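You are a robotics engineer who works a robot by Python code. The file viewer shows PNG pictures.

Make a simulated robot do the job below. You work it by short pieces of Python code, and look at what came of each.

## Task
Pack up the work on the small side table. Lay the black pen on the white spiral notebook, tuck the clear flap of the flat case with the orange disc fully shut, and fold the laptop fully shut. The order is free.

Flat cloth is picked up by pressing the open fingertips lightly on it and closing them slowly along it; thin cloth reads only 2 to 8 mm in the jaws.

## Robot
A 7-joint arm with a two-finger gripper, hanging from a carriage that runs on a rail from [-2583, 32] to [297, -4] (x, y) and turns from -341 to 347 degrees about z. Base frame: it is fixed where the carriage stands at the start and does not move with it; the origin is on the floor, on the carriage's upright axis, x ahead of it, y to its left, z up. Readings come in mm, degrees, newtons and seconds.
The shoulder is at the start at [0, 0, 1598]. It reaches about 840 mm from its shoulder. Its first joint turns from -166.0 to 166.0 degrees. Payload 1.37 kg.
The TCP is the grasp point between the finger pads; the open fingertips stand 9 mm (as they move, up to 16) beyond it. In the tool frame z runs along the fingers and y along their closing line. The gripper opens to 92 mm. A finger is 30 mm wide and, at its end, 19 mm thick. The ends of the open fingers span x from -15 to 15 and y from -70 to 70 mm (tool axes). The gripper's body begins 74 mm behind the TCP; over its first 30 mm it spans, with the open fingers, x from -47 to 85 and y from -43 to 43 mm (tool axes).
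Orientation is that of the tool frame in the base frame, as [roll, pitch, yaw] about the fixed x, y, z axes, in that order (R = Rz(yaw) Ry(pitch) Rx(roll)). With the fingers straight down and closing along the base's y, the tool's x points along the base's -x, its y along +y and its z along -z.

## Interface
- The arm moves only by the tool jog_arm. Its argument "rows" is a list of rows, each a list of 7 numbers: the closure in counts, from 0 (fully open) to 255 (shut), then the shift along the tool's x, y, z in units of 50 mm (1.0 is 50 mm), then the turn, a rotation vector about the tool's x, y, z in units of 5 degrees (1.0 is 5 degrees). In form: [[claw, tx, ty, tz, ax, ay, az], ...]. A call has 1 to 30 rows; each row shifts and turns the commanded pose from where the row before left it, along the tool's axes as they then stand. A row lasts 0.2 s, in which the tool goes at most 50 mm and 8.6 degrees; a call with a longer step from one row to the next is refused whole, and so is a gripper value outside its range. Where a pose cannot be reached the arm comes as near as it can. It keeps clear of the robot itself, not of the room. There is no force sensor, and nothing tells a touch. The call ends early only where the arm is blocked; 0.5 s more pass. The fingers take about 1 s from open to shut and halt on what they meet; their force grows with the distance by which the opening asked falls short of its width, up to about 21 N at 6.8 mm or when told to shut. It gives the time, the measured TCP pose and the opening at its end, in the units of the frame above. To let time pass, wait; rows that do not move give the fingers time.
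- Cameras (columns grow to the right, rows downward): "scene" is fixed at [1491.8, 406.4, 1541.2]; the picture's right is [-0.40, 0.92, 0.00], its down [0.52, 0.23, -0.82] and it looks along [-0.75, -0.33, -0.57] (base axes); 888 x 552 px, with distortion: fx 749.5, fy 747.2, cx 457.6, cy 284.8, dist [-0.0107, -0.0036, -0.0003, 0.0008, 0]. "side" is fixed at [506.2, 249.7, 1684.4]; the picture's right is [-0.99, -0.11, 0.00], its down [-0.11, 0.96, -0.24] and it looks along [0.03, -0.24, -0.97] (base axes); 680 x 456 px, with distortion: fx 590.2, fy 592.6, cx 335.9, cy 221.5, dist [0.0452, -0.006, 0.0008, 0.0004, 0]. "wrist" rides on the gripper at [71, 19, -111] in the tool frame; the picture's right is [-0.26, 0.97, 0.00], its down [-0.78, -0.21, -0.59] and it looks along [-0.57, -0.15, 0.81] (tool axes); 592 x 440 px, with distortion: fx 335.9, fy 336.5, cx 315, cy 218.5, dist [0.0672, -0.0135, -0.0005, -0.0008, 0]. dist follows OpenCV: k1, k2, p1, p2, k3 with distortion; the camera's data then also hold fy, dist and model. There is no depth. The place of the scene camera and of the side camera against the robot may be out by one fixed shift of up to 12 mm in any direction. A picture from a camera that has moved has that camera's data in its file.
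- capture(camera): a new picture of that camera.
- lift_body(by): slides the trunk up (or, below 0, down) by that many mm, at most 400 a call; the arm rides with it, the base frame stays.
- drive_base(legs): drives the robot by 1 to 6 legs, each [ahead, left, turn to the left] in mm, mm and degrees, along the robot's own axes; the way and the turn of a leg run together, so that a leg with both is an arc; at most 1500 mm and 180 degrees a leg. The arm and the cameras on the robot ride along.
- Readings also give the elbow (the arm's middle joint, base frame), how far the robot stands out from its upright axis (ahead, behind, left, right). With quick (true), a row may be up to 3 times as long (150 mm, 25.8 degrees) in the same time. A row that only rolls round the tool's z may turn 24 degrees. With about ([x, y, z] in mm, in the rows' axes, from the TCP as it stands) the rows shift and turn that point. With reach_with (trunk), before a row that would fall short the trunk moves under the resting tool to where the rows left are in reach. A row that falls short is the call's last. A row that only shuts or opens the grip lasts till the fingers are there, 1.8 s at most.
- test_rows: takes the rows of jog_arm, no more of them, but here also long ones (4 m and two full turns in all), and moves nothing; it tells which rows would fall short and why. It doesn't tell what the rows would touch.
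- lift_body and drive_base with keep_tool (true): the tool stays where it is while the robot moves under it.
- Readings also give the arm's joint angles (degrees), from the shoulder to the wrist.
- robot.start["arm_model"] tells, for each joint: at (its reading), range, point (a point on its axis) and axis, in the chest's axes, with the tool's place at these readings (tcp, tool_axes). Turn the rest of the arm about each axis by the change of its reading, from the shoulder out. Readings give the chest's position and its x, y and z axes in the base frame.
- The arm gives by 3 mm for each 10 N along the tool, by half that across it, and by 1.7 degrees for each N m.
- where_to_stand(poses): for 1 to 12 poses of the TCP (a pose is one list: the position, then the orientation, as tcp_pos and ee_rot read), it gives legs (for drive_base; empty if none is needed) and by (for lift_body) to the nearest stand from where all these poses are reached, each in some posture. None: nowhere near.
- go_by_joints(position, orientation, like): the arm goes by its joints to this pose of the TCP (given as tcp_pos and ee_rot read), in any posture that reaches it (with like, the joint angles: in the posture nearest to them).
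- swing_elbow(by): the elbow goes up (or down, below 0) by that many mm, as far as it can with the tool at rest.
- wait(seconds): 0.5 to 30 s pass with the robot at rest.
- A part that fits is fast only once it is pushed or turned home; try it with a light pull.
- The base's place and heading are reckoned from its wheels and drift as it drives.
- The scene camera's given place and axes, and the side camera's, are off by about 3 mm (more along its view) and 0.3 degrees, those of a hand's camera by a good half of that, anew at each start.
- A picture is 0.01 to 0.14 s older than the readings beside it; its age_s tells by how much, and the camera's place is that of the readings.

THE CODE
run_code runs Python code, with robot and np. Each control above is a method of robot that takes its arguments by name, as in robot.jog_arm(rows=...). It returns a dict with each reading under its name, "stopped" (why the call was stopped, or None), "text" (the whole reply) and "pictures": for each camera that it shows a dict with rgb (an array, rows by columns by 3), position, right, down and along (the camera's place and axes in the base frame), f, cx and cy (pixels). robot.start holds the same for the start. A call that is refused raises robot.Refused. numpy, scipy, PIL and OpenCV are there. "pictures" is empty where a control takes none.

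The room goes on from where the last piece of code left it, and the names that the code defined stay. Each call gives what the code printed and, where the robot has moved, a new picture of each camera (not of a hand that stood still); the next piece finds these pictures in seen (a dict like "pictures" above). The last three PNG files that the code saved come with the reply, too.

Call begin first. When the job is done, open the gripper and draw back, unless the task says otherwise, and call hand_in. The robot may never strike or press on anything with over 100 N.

Request:
begin()

```text
The code runs in /workdir/runs/start0.
t: 0.0
tcp_pos: [218.5, -164.6, 1028.5]
ee_rot: [180.0, 0.0, 180.0]
finger_gap: 91.3
joint angles: [24.0, -22.9, 24.1, 86.0, 0.0, -87.2, -24.0]
elbow: [-19.5, 9.0, 1299.3]
trunk travel left (down, up): [-637.0, 23.0]
robot x, y, heading: [-0.5, -2.2, 0.1]
stands out: [283.0, 133.0, 117.0, 235.0]
chest position: [-0.6, 0.0, 1598.4]
chest axes: [[1.0, 0.0, 0.0], [0.0, 1.0, 0.0], [0.0, 0.0, 1.0]]
at 0 s; pictures: scene, wrist, side
```

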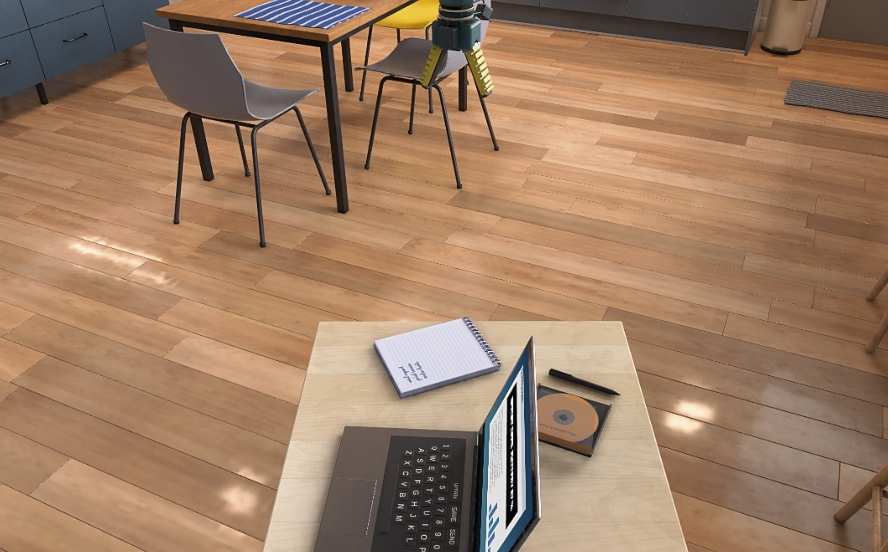

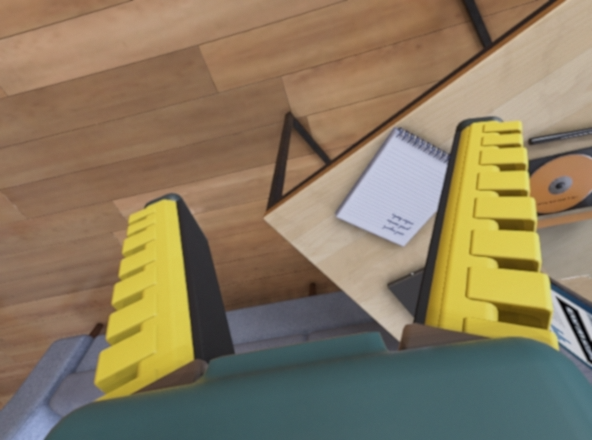

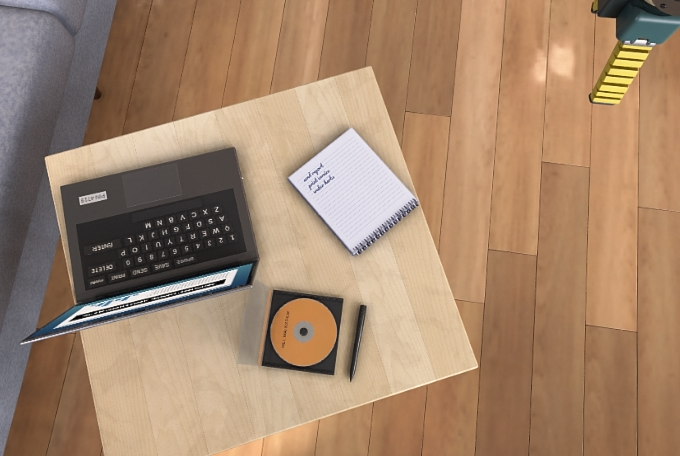

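```python
import numpy as np, cv2, json
from PIL import Image
s=robot.start
for k,v in s.items():
    if k!='pictures': print(k, v)
for c,p in s['pictures'].items():
    print(c,{k:(v if k!='rgb' else v.shape) for k,v in p.items()})
def crop(p,box,scale,name):
    im=Image.fromarray(p['rgb']).crop(box)
    im=im.resize((int(im.width*scale),int(im.height*scale)),Image.BICUBIC)
    im.save(name)
crop(s['pictures']['side'],(200,240,400,400),5,'a.png')
crop(s['pictures']['scene'],(440,300,680,500),5,'b.png')
crop(s['pictures']['side'],(0,100,320,380),3.5,'c.png')
```

```text
stopped None
text t: 0.0
tcp_pos: [218.5, -164.6, 1028.5]
ee_rot: [180.0, 0.0, 180.0]
finger_gap: 91.3
joint angles: [24.0, -22.9, 24.1, 86.0, 0.0, -87.2, -24.0]
elbow: [-19.5, 9.0, 1299.3]
trunk travel left (down, up): [-637.0, 23.0]
robot x, y, heading: [-0.5, -2.2, 0.1]
stands out: [283.0, 133.0, 117.0, 235.0]
chest position: [-0.6, 0.0, 1598.4]
chest axes: [[1.0, 0.0, 0.0], [0.0, 1.0, 0.0], [0.0, 0.0, 1.0]]
t 0.0
tcp_pos [218.5, -164.6, 1028.5]
ee_rot [180.0, 0.0, 180.0]
finger_gap 91.3
joint angles [24.0, -22.9, 24.1, 86.0, 0.0, -87.2, -24.0]
elbow [-19.5, 9.0, 1299.3]
trunk travel left (down, up) [-637.0, 23.0]
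robot x, y, heading [-0.5, -2.2, 0.1]
stands out [283.0, 133.0, 117.0, 235.0]
chest position [-0.6, 0.0, 1598.4]
chest axes [[1.0, 0.0, 0.0], [0.0, 1.0, 0.0], [0.0, 0.0, 1.0]]
arm_model {'at': [24.04, -22.88, 24.14, 85.98, 0.0, -87.24, -24.05], 'range': [[-164.0, 164.0], [-66.0, 124.0], [-26.0, 95.0], [2.0, 147.0], [-164.0, 164.0], [-115.0, 115.0], [-172.0, 172.0]], 'point': [[0.0, 0.0, 98.3], [0.0, 0.0, 0.0], [-55.3, 24.7, -143.6], [-20.2, 9.0, -298.7], [63.3, -28.2, -338.2], [219.3, -164.0, -347.7], [219.3, -164.0, -417.7]], 'axis': [[0.0, 0.0, -1.0], [-0.4074, -0.9132, 0.0], [-0.4074, -0.9132, 0.0], [-0.4074, -0.9132, 0.0], [0.9122, -0.407, -0.0482], [-0.4074, -0.9132, 0.0001], [0.0, -0.0001, -1.0]], 'slides': [False, False, False, False, False, False, False], 'tcp': [219.3, -164.0, -570.7], 'tool_axes': [[-1.0, 0.0, 0.0], [0.0, 1.0, -0.0001], [0.0, -0.0001, -1.0]]}
scene {'position': array([1491.8,  406.4, 1541.2]), 'right': array([-0.4034,  0.915 ,  0.    ]), 'down': array([ 0.5244,  0.2312, -0.8195]), 'along': array([-0.7498, -0.3306, -0.5731]), 'f': 749.5, 'cx': 457.6, 'cy': 284.8, 'fy': 747.2, 'dist': array([-0.0107, -0.0036, -0.0003,  0.0008,  0.    ]), 'model': 'radial', 'age_s': 0.037, 'rgb': (552, 888, 3)}
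wrist {'position': array([ 148.1, -144.1, 1138. ]), 'right': array([2.602e-01, 9.656e-01, 5.000e-04]), 'down': array([ 0.7793, -0.2102,  0.5904]), 'along': array([ 0.5702, -0.1531, -0.8071]), 'f': 335.9, 'cx': 315.0, 'cy': 218.5, 'fy': 336.5, 'dist': array([ 0.0672, -0.0135, -0.0005, -0.0008,  0.    ]), 'model': 'radial', 'age_s': 0.025, 'rgb': (440, 592, 3)}
side {'position': array([ 506.2,  249.7, 1684.4]), 'right': array([-0.9935, -0.1136,  0.    ]), 'down': array([-0.1103,  0.9647, -0.239 ]), 'along': array([ 0.0272, -0.2375, -0.971 ]), 'f': 590.2, 'cx': 335.9, 'cy': 221.5, 'fy': 592.6, 'dist': array([ 0.0452, -0.006 ,  0.0008,  0.0004,  0.    ]), 'model': 'radial', 'age_s': 0.028, 'rgb': (456, 680, 3)}
at 0 s; pictures: a.png, b.png, c.png
```

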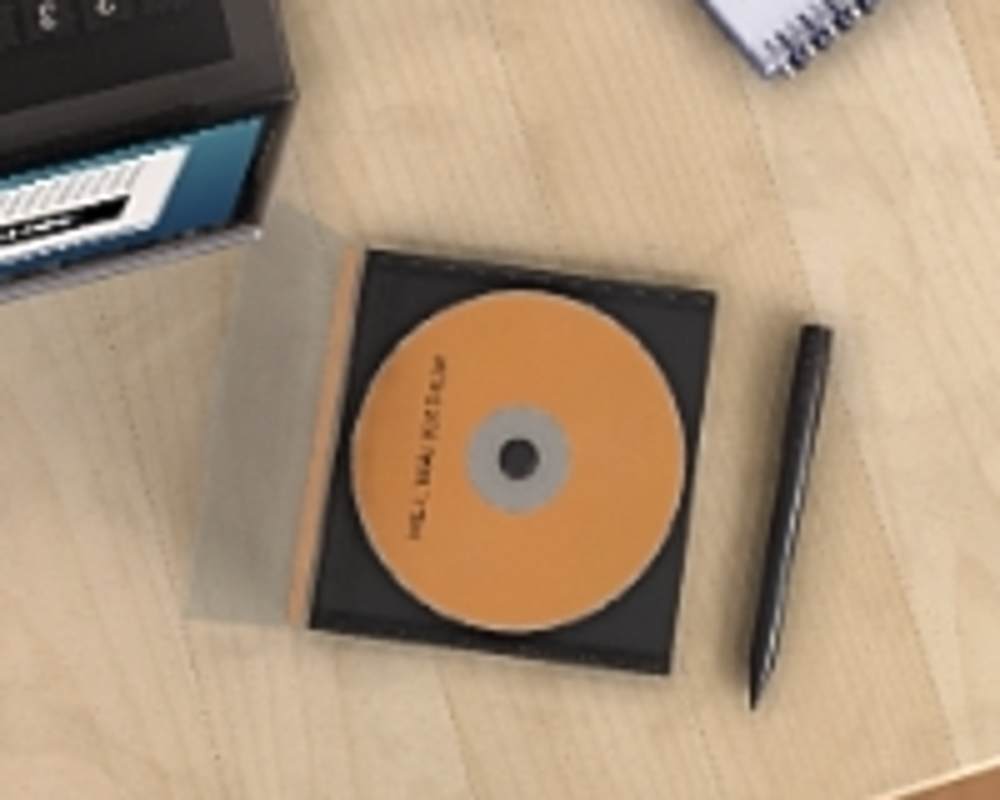

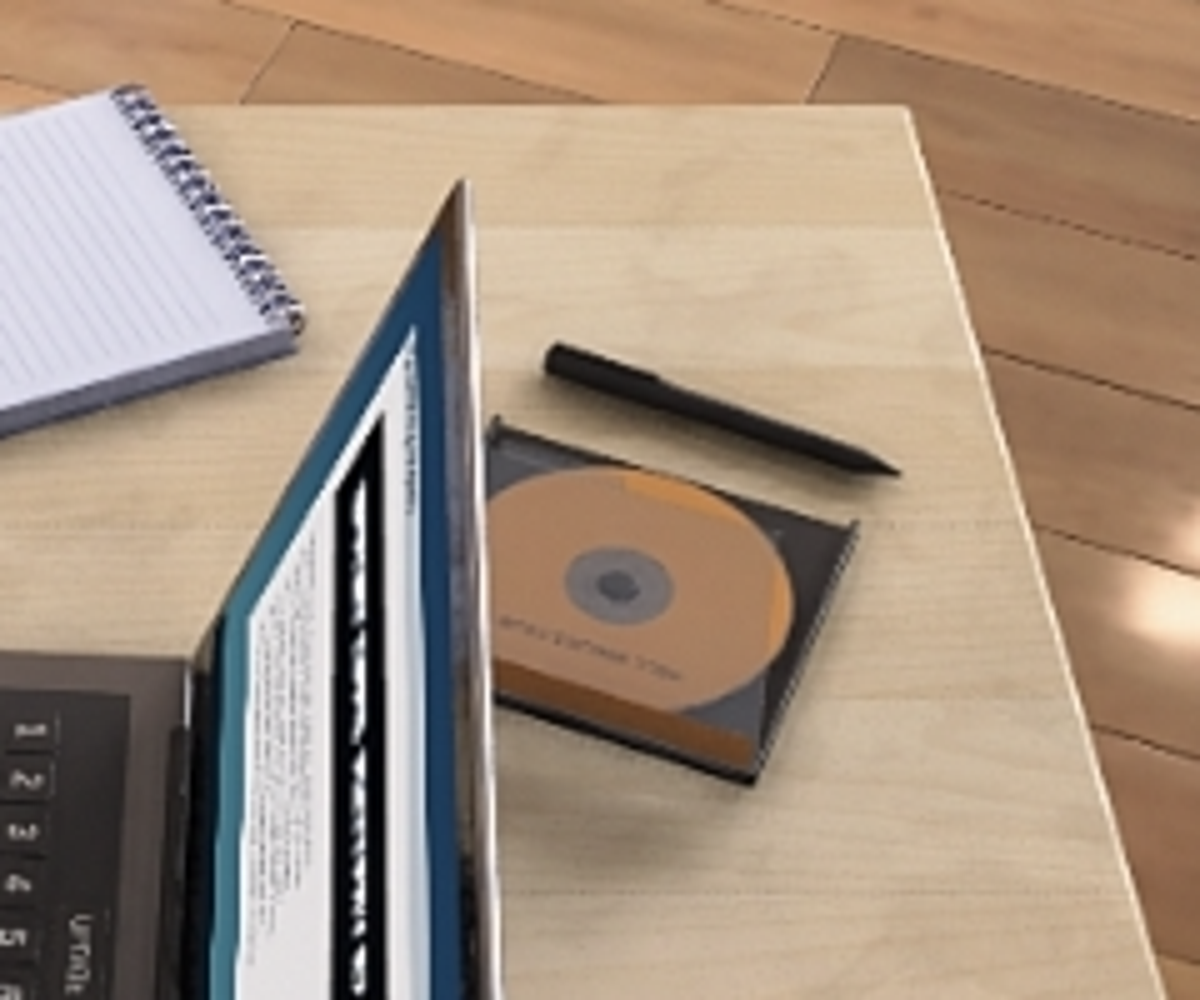

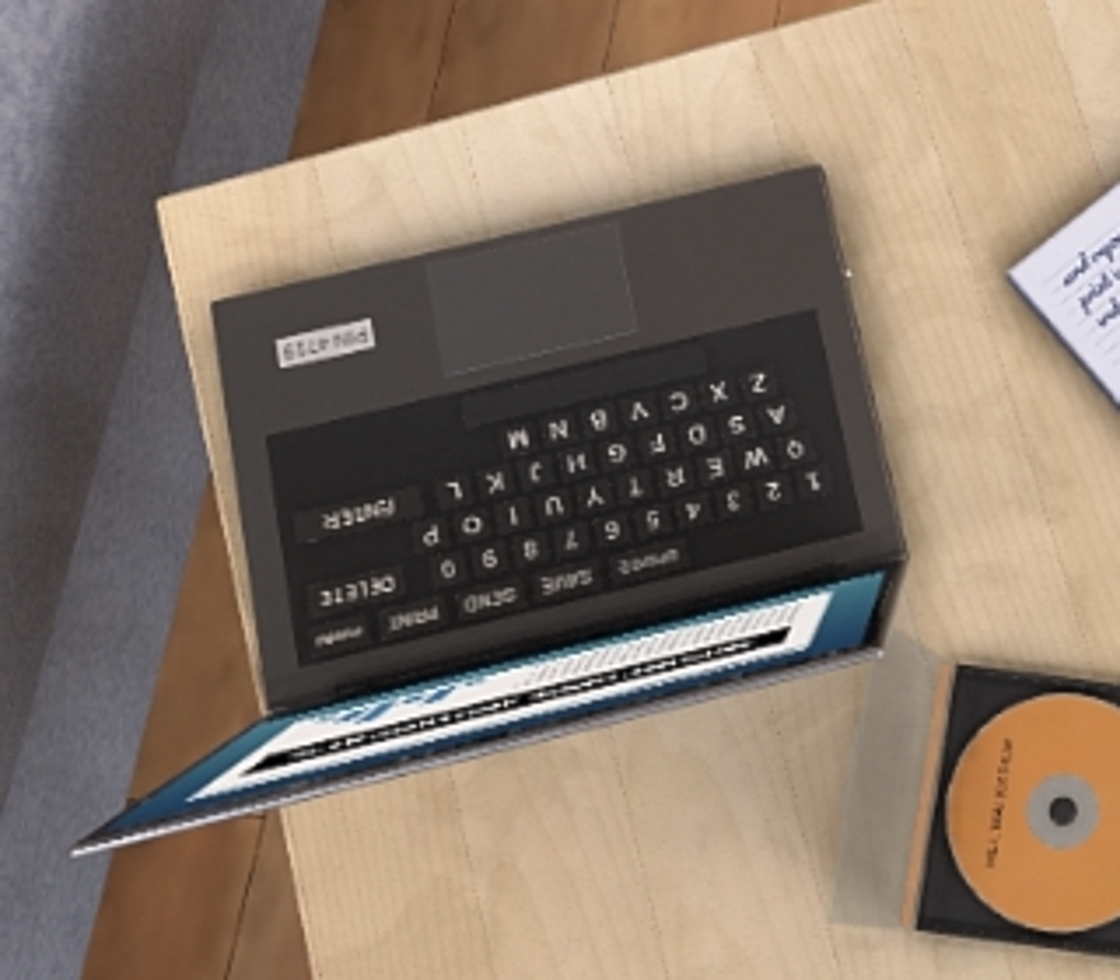

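```python
from scipy.spatial.transform import Rotation as Rot
def Kd(p):
    return np.array([[p['f'],0,p['cx']],[0,p['fy'],p['cy']],[0,0,1.]]),np.array(p['dist'],float)
def Rc(p):
    return np.array([p['right'],p['down'],p['along']],float)
def ray(p,uv):
    K,d=Kd(p)
    n=cv2.undistortPoints(np.array([[uv]],float),K,d)[0,0]
    v=Rc(p).T@np.array([n[0],n[1],1.]); return np.array(p['position'],float),v/np.linalg.norm(v)
def proj(p,X):
    X=np.atleast_2d(np.array(X,float)); K,d=Kd(p)
    Xc=(Rc(p)@(X-np.array(p['position'])).T).T
    uv,_=cv2.projectPoints(Xc,np.zeros(3),np.zeros(3),K,d); return uv[:,0,:]
def onz(p,uv,z):
    o,v=ray(p,uv); return o+v*(z-o[2])/v[2]
def tri(*obs):
    A=np.zeros((3,3));b=np.zeros(3);rs=[]
    for p,uv in obs:
        o,v=ray(p,uv);M=np.eye(3)-np.outer(v,v);A+=M;b+=M@o;rs.append((o,M))
    X=np.linalg.solve(A,b)
    return X,[round(float(np.linalg.norm(M@(X-o))),1) for o,M in rs]
np.set_printoptions(precision=1,suppress=True)
P0=s['pictures'];sc=P0['scene'];sd=P0['side'];wr=P0['wrist']
def A(u,v): return (200+u/5-0.5,240+v/5-0.5)
def B(u,v): return (440+u/5-0.5,300+v/5-0.5)
def C(u,v): return (u/3.5-0.5,100+v/3.5-0.5)
print('table c1',tri((sc,(319.5,321.5)),(sd,(371,66))), tri((sc,(319.5,321.5)),(sd,(371,66)),(wr,(265,217))))
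print('table c2',tri((sc,B(908,107)),(sd,(478,367.5))))
print('pen tip',tri((sc,B(902,474)),(sd,A(752,711))))
print('pen end',tri((sc,B(550,358)),(sd,A(818,327))))
print('cd centre',tri((sc,B(618,585)),(sd,A(518,459))))
print('cd corner',tri((sc,B(858,522)),(sd,A(670,675))))
print('cd corner',tri((sc,B(497,418)),(sd,A(716,293))))
print('laptop top corner',tri((sc,B(464,180)),(sd,C(882,652))))
print('laptop top corner2',tri((sc,(540,517)),(sd,C(72,853))))
print('laptop front corner',tri((sc,(344.5,426)),(sd,C(821,166))))
print('laptop hinge corner',tri((sc,B(190,660)),(sd,C(905,553))))
print('nb',tri((sc,(374,341)),(sd,(351,128))),tri((sc,(401,394)),(sd,(288.5,177))),tri((sc,(499,365)),(sd,(353,253))),tri((sc,(465,318)),(sd,(417,200))))
```

```text
table c1 (array([ 502.6, -337.8,  607.5]), [1.2, 1.2]) (array([ 499.8, -340.4,  602.7]), [1.6, 3.2, 2.2])
table c2 (array([258. , 222.2, 610.5]), [2.2, 2.2])
pen tip (array([479.1, 272.5, 617.3]), [2.6, 2.6])
pen end (array([469.6, 138.5, 617. ]), [2.6, 2.6])
cd centre (array([571. , 196.4, 615.7]), [2.3, 2.3])
cd corner (array([508.8, 264. , 616.8]), [2.8, 2.8])
cd corner (array([507.4, 130.6, 615.9]), [2.8, 2.8])
laptop top corner (array([640.2, 151.8, 831.5]), [2.0, 2.0])
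laptop top corner2 (array([949.7, 267.5, 829.3]), [3.0, 3.0])
laptop front corner (array([ 745.9, -132.6,  620.2]), [1.2, 1.2])
laptop hinge corner (array([668.7,  76.3, 622.2]), [3.4, 3.4])
nb (array([ 527.9, -196.2,  621.7]), [0.9, 0.9]) (array([634.6, -84.4, 617.3]), [2.6, 2.6]) (array([497.6,  48.5, 623.1]), [3.3, 3.3]) (array([389.7, -65.8, 621.9]), [2.5, 2.5])
at 0 s; pictures: none, as the robot has not moved
```

```python
def Rof(e): return Rot.from_euler('xyz',e,degrees=True).as_matrix()
def eul(R): return Rot.from_matrix(R).as_euler('xyz',degrees=True)
def Rdown(yaw,tilt=0,tdir=0):
    # fingers down, tool x along -X turned by yaw; then the fingers lean by tilt towards horizontal direction tdir (deg)
    R=Rot.from_euler('z',yaw,degrees=True).as_matrix()@Rof([180,0,180])
    d=np.array([np.cos(np.radians(tdir)),np.sin(np.radians(tdir)),0])
    ax=np.cross([0,0,-1.],d)
    return Rot.from_rotvec(ax*np.radians(tilt)).as_matrix()@R
ST={'r':robot.start,'claw':0}
def upd(r):
    ST['r']=r
    if r.get('stopped'): print('STOPPED',r['stopped'])
    return r
def cur(): 
    r=ST['r']; return np.array(r['tcp_pos'],float),Rof(r['ee_rot'])
def show():
    r=ST['r']; print({k:r[k] for k in ['t','tcp_pos','ee_rot','finger_gap','joint angles','elbow','trunk travel left (down, up)','robot x, y, heading'] if k in r})
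def mkrows(wps,claw=None,step=30,astep=6,start=None):
    p,R=start if start is not None else cur()
    claw=ST['claw'] if claw is None else claw
    rows=[]
    for q,Q in wps:
        q=np.array(q,float); Q=R if Q is None else Q
        rv=Rot.from_matrix(R.T@Q).as_rotvec()
        n=max(1,int(np.ceil(max(np.linalg.norm(q-p)/step,np.degrees(np.linalg.norm(rv))/astep)-1e-6)))
        d=(q-p)/n
        for i in range(n):
            t=R.T@d/50; a=np.degrees(rv/n)/5
            rows.append([int(claw)]+[float(x) for x in t]+[float(x) for x in a])
            R=R@Rot.from_rotvec(rv/n).as_matrix()
        p=q
    return rows
def move(wps,claw=None,step=30,astep=6,**kw):
    rows=mkrows(wps,claw,step,astep)
    if claw is not None: ST['claw']=claw
    for i in range(0,len(rows),30):
        r=upd(robot.jog_arm(rows=rows[i:i+30],**kw))
        if r.get('stopped'): break
    return r
def grip(c):
    ST['claw']=c
    return upd(robot.jog_arm(rows=[[c,0,0,0,0,0,0]]))
def pose(p,R): return [float(x) for x in p]+[float(x) for x in eul(R)]
ps=[pose((474,200,615),Rdown(90)),pose((510,-70,630),Rdown(45)),pose((790,240,810),Rdown(20)),pose((880,-40,640),Rdown(20)),pose((690,200,720),Rdown(0)),pose((520,200,630),Rdown(0)),pose((700,100,950),Rdown(0))]
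r=robot.where_to_stand(poses=ps);print(r['text'])
for p in ps: print(p, robot.where_to_stand(poses=[p])['text'])
```

```text
legs: None
by: None
[474.0, 200.0, 615.0, -180.0, 0.0, -90.00000000000004] legs: [[65.6, -0.8, 0.0]]
by: -600.0
[510.0, -70.0, 630.0, -180.0, 0.0, -135.0] legs: [[87.2, -1.1, 0.0]]
by: -500.0
[790.0, 240.0, 810.0, -180.0, 0.0, -160.00000000000003] legs: [[293.9, -3.7, 0.0]]
by: -500.0
[880.0, -40.0, 640.0, -180.0, 0.0, -160.00000000000003] legs: None
by: None
[690.0, 200.0, 720.0, 180.0, 0.0, 180.0] legs: [[285.9, -3.6, 0.0]]
by: -500.0
[520.0, 200.0, 630.0, 180.0, 0.0, 180.0] legs: [[150.0, -1.9, 0.0]]
by: -500.0
[700.0, 100.0, 950.0, 180.0, 0.0, 180.0] legs: [[229.6, -2.9, 0.0]]
by: -300.0
at 0 s; pictures: scene, wrist, side
```

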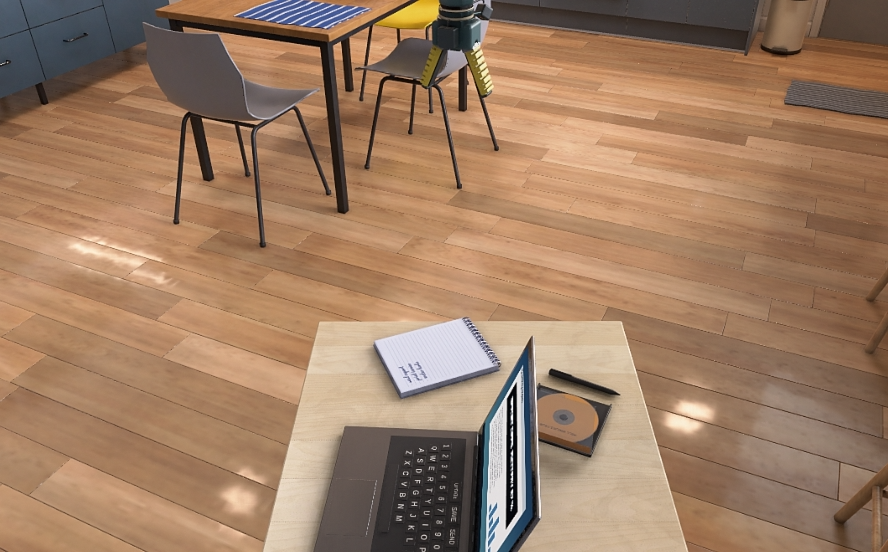

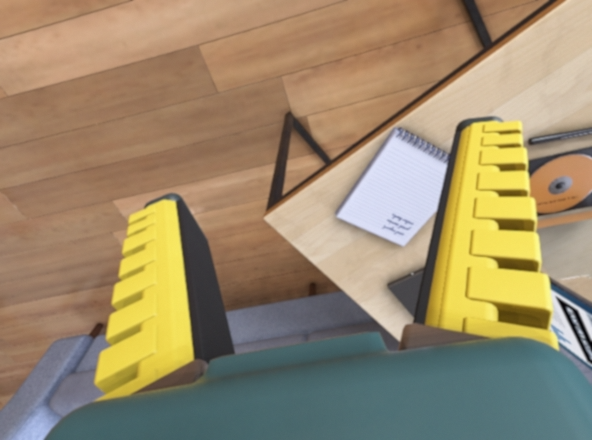

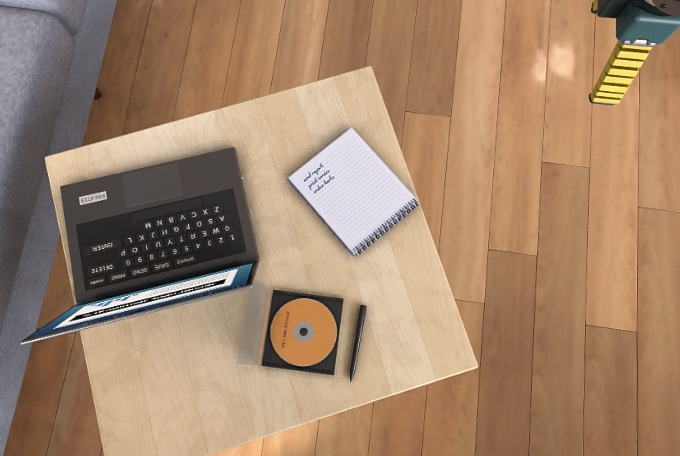

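```python
from scipy.optimize import least_squares
AM=robot.start['arm_model']
q0=np.array(AM['at']);PT=np.array(AM['point']);AX=np.array(AM['axis']);AX=AX/np.linalg.norm(AX,axis=1)[:,None];RG=np.array(AM['range'])
T0=np.array(AM['tcp']);TA=np.array(AM['tool_axes']).T
def fk(q,full=False):
    R=np.eye(3);t=np.zeros(3);pts=[]
    for i in range(7):
        pts.append(R@PT[i]+t)
        Ri=Rot.from_rotvec(AX[i]*np.radians(q[i]-q0[i])).as_matrix()
        t=R@(PT[i]-Ri@PT[i])+t;R=R@Ri
    if full: return R@T0+t,R@TA,np.array(pts)
    return R@T0+t,R@TA
def ik(p,R,chest,qi=None,head=0):
    H=Rot.from_euler('z',head,degrees=True).as_matrix()
    p=H.T@(np.array(p)-np.array(chest));R=H.T@R
    qi=q0 if qi is None else np.array(qi)
    def f(q):
        a,b=fk(q);return np.r_[a-p,np.degrees(Rot.from_matrix(b@R.T).as_rotvec())*3,(q-qi)*0.003]
    r=least_squares(f,np.clip(qi,RG[:,0]+.1,RG[:,1]-.1),bounds=(RG[:,0],RG[:,1]))
    return r.x,np.linalg.norm(r.fun[:6])
print(fk(np.zeros(7),True))
for zc in [1200,1100,1000]:
  for p,R in [((790,240,810),Rdown(20)),((880,-40,640),Rdown(20)),((840,-60,640),Rdown(20)),((880,-40,640),Rdown(20,25,0)),((474,200,615),Rdown(90)),((510,-70,630),Rdown(45)),((700,200,720),Rdown(0))]:
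    q,e=ik(p,R,(290,-4,zc));print(zc,p,q,round(e,1))
```

```text
(array([   0. ,  -60.4, -826. ]), array([[-1.,  0.,  0.],
       [ 0.,  1.,  0.],
       [-0.,  0., -1.]]), array([[   0. ,    0. ,   98.3],
       [   0. ,    0. ,    0. ],
       [   0. ,    0. , -155.8],
       [  35.1,   -0. , -311.8],
       [   0. ,    0. , -405. ],
       [   0. ,  -60.4, -603. ],
       [   0. ,  -60.4, -673. ]]))
1200 (790, 240, 810) [-32.2  45.3  10.9  40.8   0.  -96.9  12.2] 0.0
1200 (880, -40, 640) [ -3.   58.  -12.7  19.4  -0.9 -53.8 -16.6] 47.5
1200 (840, -60, 640) [ -0.8  57.3 -12.7  19.4  -0.5 -58.3 -19. ] 24.4
1200 (880, -40, 640) [ -2.8  53.9 -12.6  19.2  -2.1 -35.4 -15.8] 0.7
1200 (474, 200, 615) [-60.7 -21.5  22.7  83.5   0.  -84.7 -29.4] 0.0
1200 (510, -70, 630) [  1.4 -31.6  24.3  93.3   0.  -86.  -46.5] 0.0
1200 (700, 200, 720) [-34.   14.9  21.4  60.3   0.  -96.6  34. ] 0.0
1100 (790, 240, 810) [ -32.2   46.4   19.    46.     0.  -111.4   12.2] 0.0
1100 (880, -40, 640) [ -2.6  67.4 -12.7  19.5  -0.3 -70.2 -17.3] 16.1
1100 (840, -60, 640) [ -0.5  50.6   1.   31.8   0.  -83.3 -19.5] 0.0
1100 (880, -40, 640) [ -2.8  27.9  13.   50.9  -1.3 -66.7 -16.9] 0.0
1100 (474, 200, 615) [ -60.7  -27.6   32.5   97.6    0.  -102.4  -29.4] 0.0
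1100 (510, -70, 630) [   1.4  -37.1   33.3  107.6    0.  -103.8  -46.5] 0.0
1100 (700, 200, 720) [ -34.    13.7   31.2   67.8    0.  -112.7   34. ] 0.0
1000 (790, 240, 810) [ -32.2   50.3   42.    22.7    0.  -115.    12.2] 0.0
1000 (880, -40, 640) [ -2.4  65.3  -2.1  27.2   0.  -90.4 -17.6] 0.0
1000 (840, -60, 640) [  -0.5   43.2   15.    44.4    0.  -102.5  -19.5] 0.0
1000 (880, -40, 640) [ -2.8  25.4  22.9  60.2  -1.2 -83.5 -17.3] 0.0
1000 (474, 200, 615) [ -60.7  -39.5   60.5   94.1    0.  -115.   -29.4] 0.0
1000 (510, -70, 630) [   1.4  -53.1   65.5  102.7    0.  -115.   -46.5] 0.0
1000 (700, 200, 720) [ -34.     5.7   74.    35.2    0.  -115.    34. ] 0.0
at 0 s; pictures: none, as the robot has not moved
```

```python
r=upd(robot.drive_base(legs=[[290,-3.5,0]]));show();print(r['text'])
W=[]
W.append(robot.capture(camera='wrist')['pictures']['wrist'])
```

```text
{'t': 2.1, 'tcp_pos': [511.9, -167.7, 1027.5], 'ee_rot': [179.9, -0.1, -179.7], 'finger_gap': 91.3, 'joint angles': [24.0, -22.9, 24.1, 86.0, 0.0, -87.3, -24.0], 'elbow': [275.4, 6.7, 1300.6], 'trunk travel left (down, up)': [-637.0, 23.0], 'robot x, y, heading': [293.7, -2.8, 0.4]}
t: 2.1
tcp_pos: [511.9, -167.7, 1027.5]
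ee_rot: [179.9, -0.1, -179.7]
finger_gap: 91.3
joint angles: [24.0, -22.9, 24.1, 86.0, 0.0, -87.3, -24.0]
elbow: [275.4, 6.7, 1300.6]
trunk travel left (down, up): [-637.0, 23.0]
robot x, y, heading: [293.7, -2.8, 0.4]
stands out: [283.0, 133.0, 117.0, 235.0]
chest position: [293.6, -4.1, 1598.1]
chest axes: [[1.0, 0.005, 0.0], [-0.005, 1.0, 0.0], [0.0, 0.0, 1.0]]
at 2 s; pictures: scene, wrist, side
```

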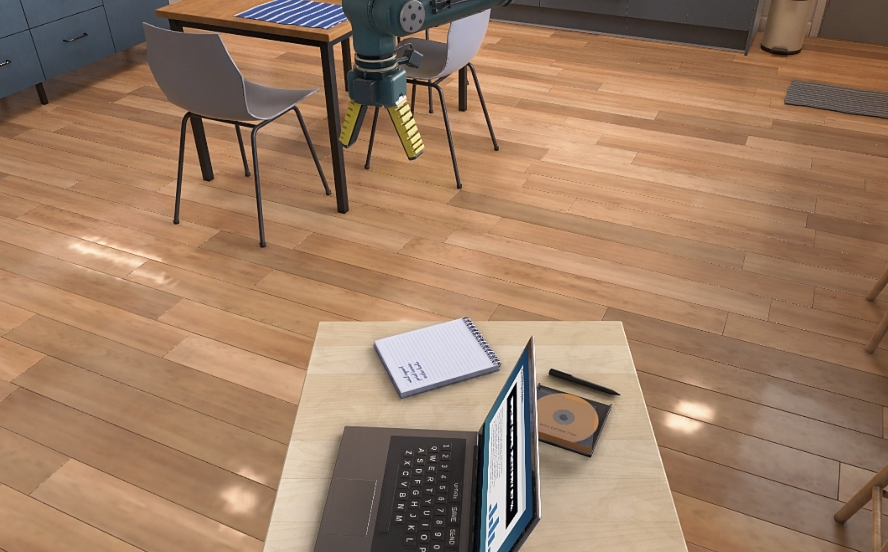

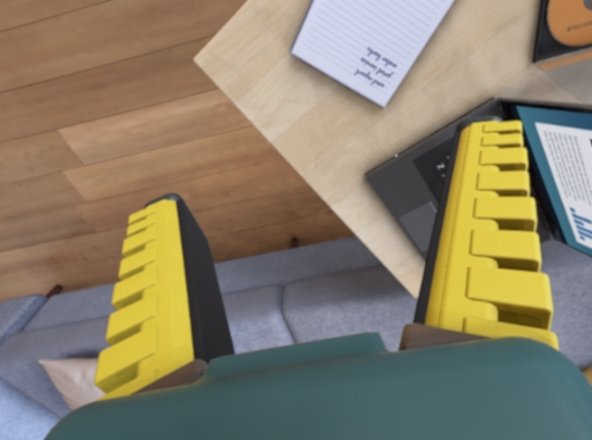

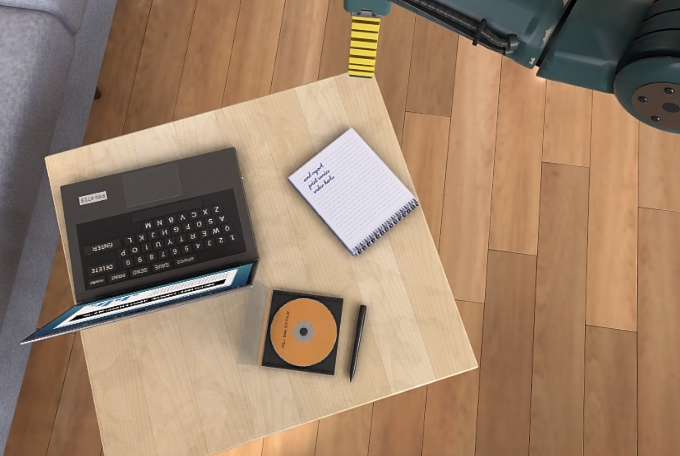

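```python
r=upd(robot.lift_body(by=-180,keep_tool=True));show()
rows=mkrows([((560,130,950),Rdown(0))]);print(robot.test_rows(rows=rows)['text'])
move([((560,130,950),Rdown(0))]);show()
W.append(robot.capture(camera='wrist')['pictures']['wrist'])
```

```text
{'t': 6.8, 'tcp_pos': [513.2, -167.2, 1028.4], 'ee_rot': [179.9, 0.0, -179.7], 'finger_gap': 91.3, 'joint angles': [24.1, -25.3, 32.7, 107.5, 0.0, -114.9, -24.1], 'elbow': [282.8, 2.3, 1160.5], 'trunk travel left (down, up)': [-490.0, 170.0], 'robot x, y, heading': [294.2, -2.8, 0.4]}
every row is in reach
{'t': 9.5, 'tcp_pos': [561.2, 132.6, 947.1], 'ee_rot': [-179.9, -0.1, -179.7], 'finger_gap': 91.3, 'joint angles': [-38.4, -19.0, 25.9, 93.4, -0.1, -100.5, 38.4], 'elbow': [297.7, -4.0, 1152.8], 'trunk travel left (down, up)': [-490.0, 170.0], 'robot x, y, heading': [294.2, -2.8, 0.4]}
at 9 s; pictures: scene, wrist, side
```

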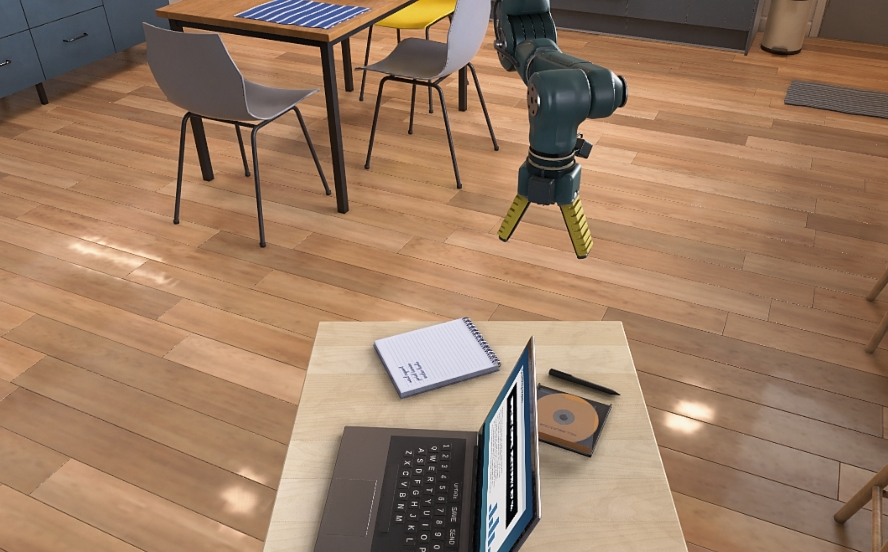

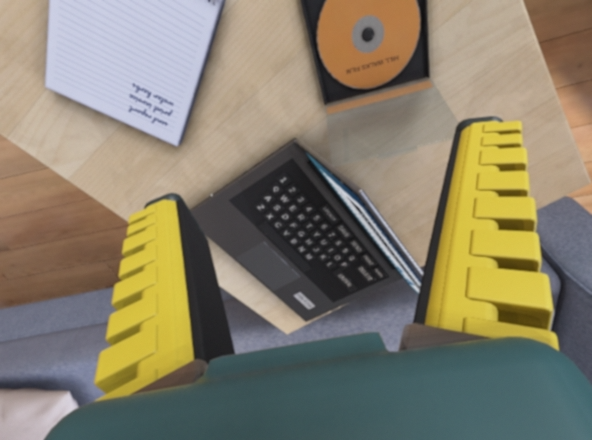

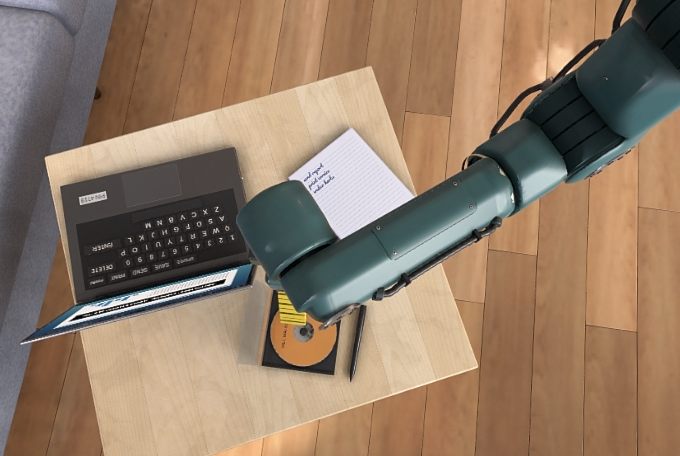

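```python
def snap():
    r=robot.capture(camera='wrist');W.append(r['pictures']['wrist']);return len(W)-1
def big(i,name,box=(0,0,592,440),sc=2.5): crop(W[i],box,sc,name)
r=upd(robot.lift_body(by=-90));show()
move([((440,230,830),Rdown(0))]);show();i=snap();big(i,'a.png');print(i)
r=upd(robot.lift_body(by=-70));show()
move([((460,60,770),Rdown(0))]);show();i=snap();big(i,'b.png');print(i)
```

```text
{'t': 11.0, 'tcp_pos': [561.1, 132.7, 859.2], 'ee_rot': [-179.8, 0.1, 179.9], 'finger_gap': 91.3, 'joint angles': [-38.3, -18.7, 25.0, 93.9, -0.1, -100.3, 38.7], 'elbow': [294.1, -2.3, 1066.4], 'trunk travel left (down, up)': [-400.0, 260.0], 'robot x, y, heading': [294.2, -2.8, 0.4]}
{'t': 12.7, 'tcp_pos': [441.4, 232.6, 828.4], 'ee_rot': [-179.7, 0.0, 180.0], 'finger_gap': 91.3, 'joint angles': [-70.6, -22.1, 23.1, 93.7, -0.2, -94.9, 70.9], 'elbow': [288.5, -24.5, 1065.2], 'trunk travel left (down, up)': [-400.0, 260.0], 'robot x, y, heading': [294.2, -6.3, 0.3]}
2
{'t': 14.1, 'tcp_pos': [440.3, 231.6, 759.7], 'ee_rot': [-179.9, 0.0, 180.0], 'finger_gap': 91.3, 'joint angles': [-70.4, -22.1, 22.8, 94.4, 0.0, -95.3, 70.8], 'elbow': [285.8, -23.9, 994.5], 'trunk travel left (down, up)': [-330.0, 330.0], 'robot x, y, heading': [294.2, -6.3, 0.3]}
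{'t': 15.8, 'tcp_pos': [459.2, 61.6, 767.8], 'ee_rot': [179.7, -0.3, 179.9], 'finger_gap': 91.3, 'joint angles': [-40.4, -42.7, 23.0, 111.4, 0.4, -91.6, 40.8], 'elbow': [197.6, -86.0, 1017.7], 'trunk travel left (down, up)': [-330.0, 330.0], 'robot x, y, heading': [294.1, -6.3, 0.3]}
3
at 16 s; pictures: scene, wrist, side, a.png, b.png
```

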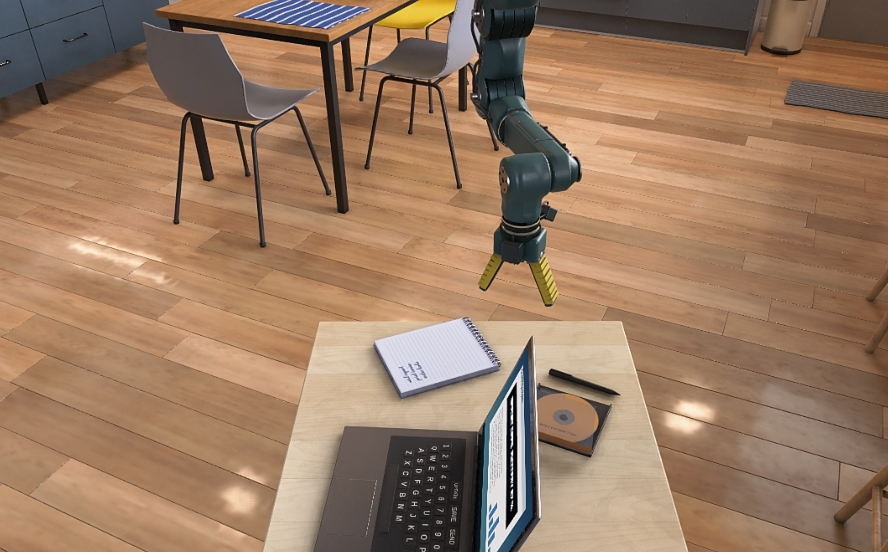

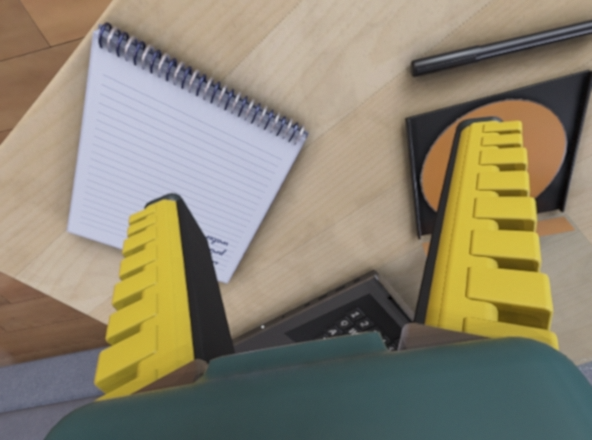

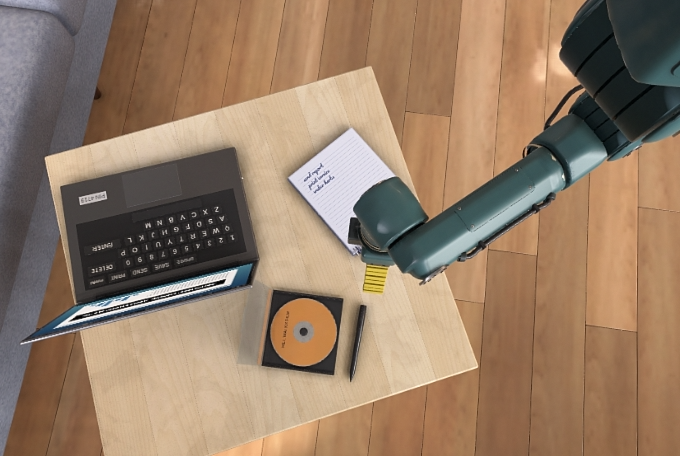

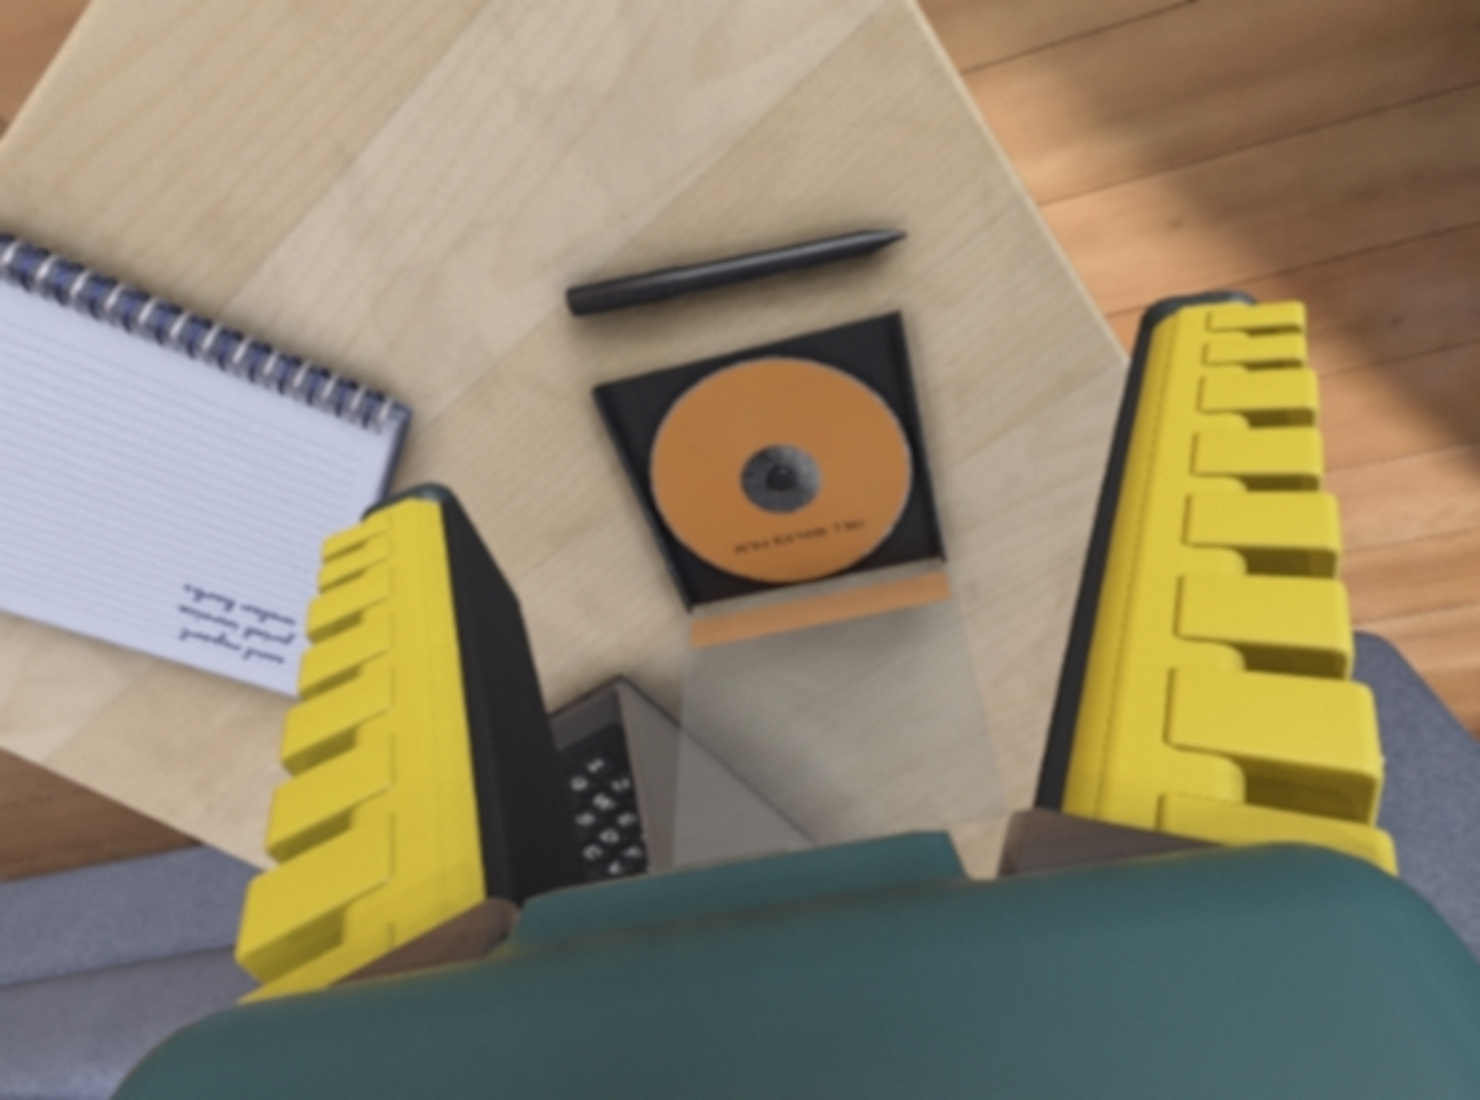

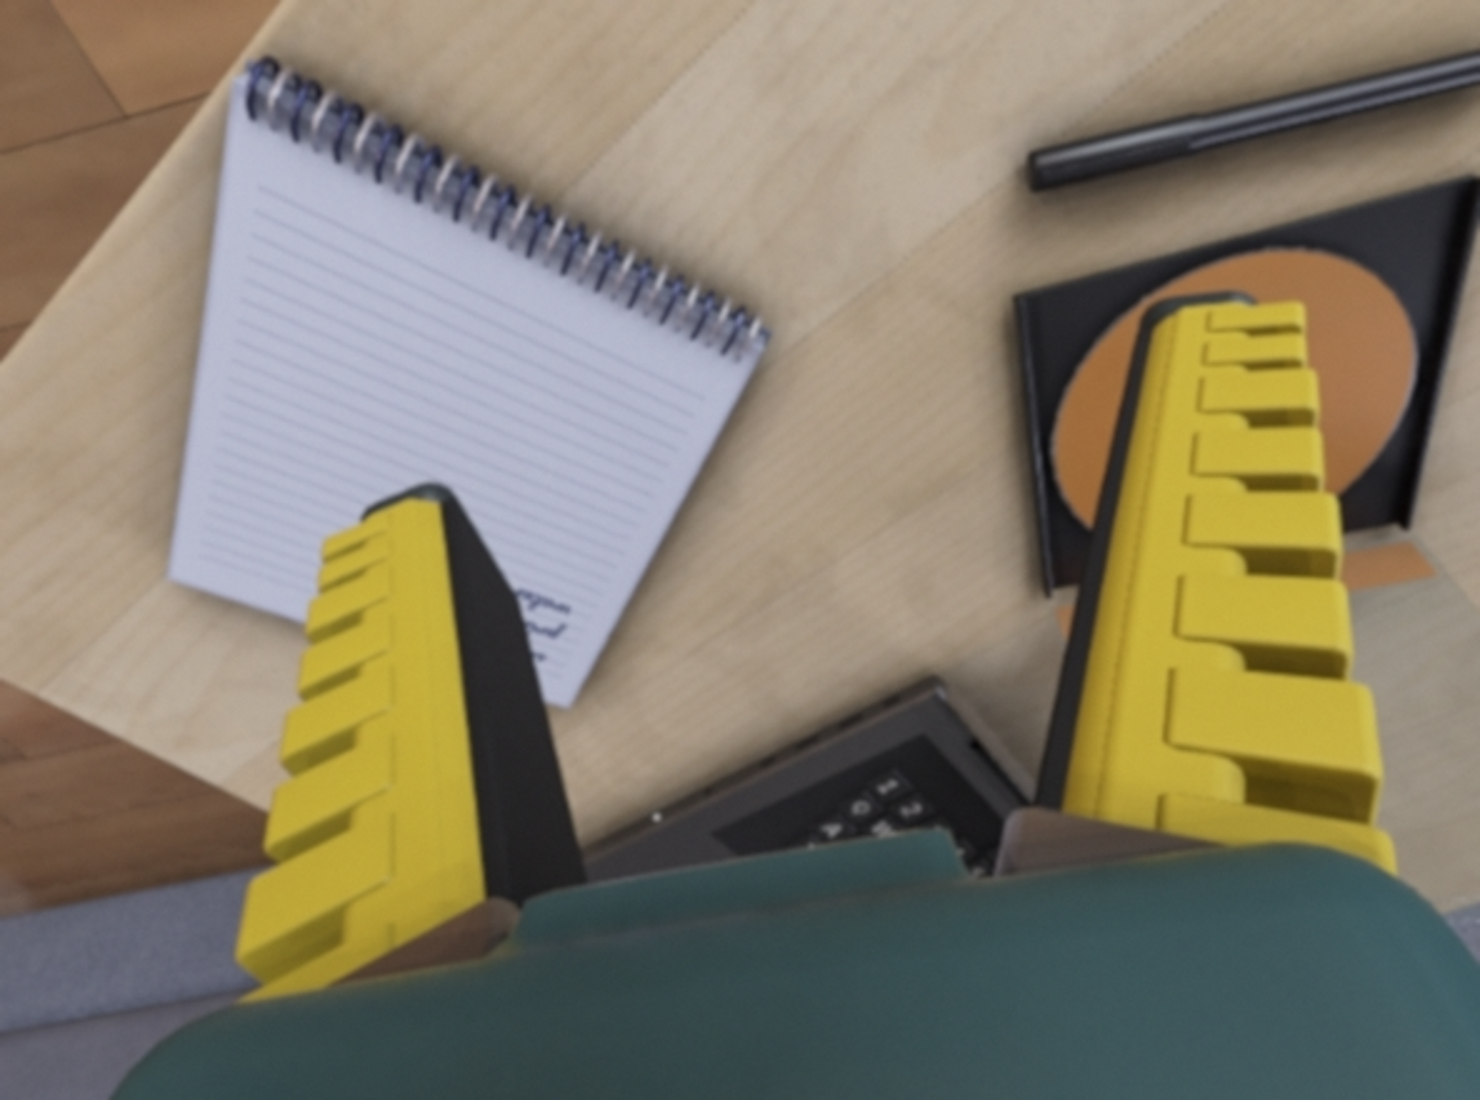

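```python
def D(u,v): return (u/2.5-0.5,v/2.5-0.5)
print('pen end',tri((W[2],D(570,303)),(W[3],D(1032,173))))
print('cd c1',tri((W[2],D(594,388)),(W[3],D(1014,297))))
print('cd c2',tri((W[2],D(900,311)),(W[3],D(1477,179))))
print('cd h1',tri((W[2],D(690,611)),(W[3],D(1050,597)),(W[1],(324.5,105))))
print('cd h2',tri((W[2],D(945,561)),(W[3],D(1410,529)),(W[1],(429.5,76.5))))
print('cd centre',tri((W[2],D(780,477)),(W[1],(367.5,34))))
print('strip',tri((W[2],D(950,597)),(W[3],D(1436,574)),(W[1],(433,86))))
print('nb corner',tri((W[3],D(570,706)),(W[1],(177.5,145)),(W[0],(385,106))))
print('nb corner',tri((W[3],D(168,577)),(W[1],(46,86)),(W[0],(291,51))))
print('nb corner',tri((W[3],D(770,335)),(W[2],D(408,408))))
print('lap hinge corner',tri((W[3],D(940,680)),(W[2],D(620,677)),(W[1],(296,139))))
big(1,'a.png',(200,0,500,300),4)
big(0,'b.png',(292,0,592,300),4)
```

```text
pen end (array([464.9, 134.6, 606.6]), [0.2, 0.2])
cd c1 (array([503.8, 126.7, 600.3]), [0.1, 0.1])
cd c2 (array([504.8, 261.9, 602.8]), [0.8, 0.8])
cd h1 (array([632. , 126. , 606.2]), [1.1, 1.0, 0.7])
cd h2 (array([631.9, 259.5, 608.8]), [0.6, 0.8, 0.3])
cd centre (array([566.7, 193.5, 603.5]), [0.1, 0.1])
strip (array([637.8, 257.9, 629. ]), [0.4, 0.9, 0.5])
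nb corner (array([630.5, -86.1, 615.7]), [1.2, 1.2, 0.3])
nb corner (array([ 522.4, -202.7,  614.8]), [1.6, 2.1, 1.3])
nb corner (array([493.1,  44.3, 600.7]), [1.2, 1.2])
lap hinge corner (array([666.4,  74.5, 607.4]), [1.2, 1.2, 0.7])
at 16 s; pictures: a.png, b.png
```

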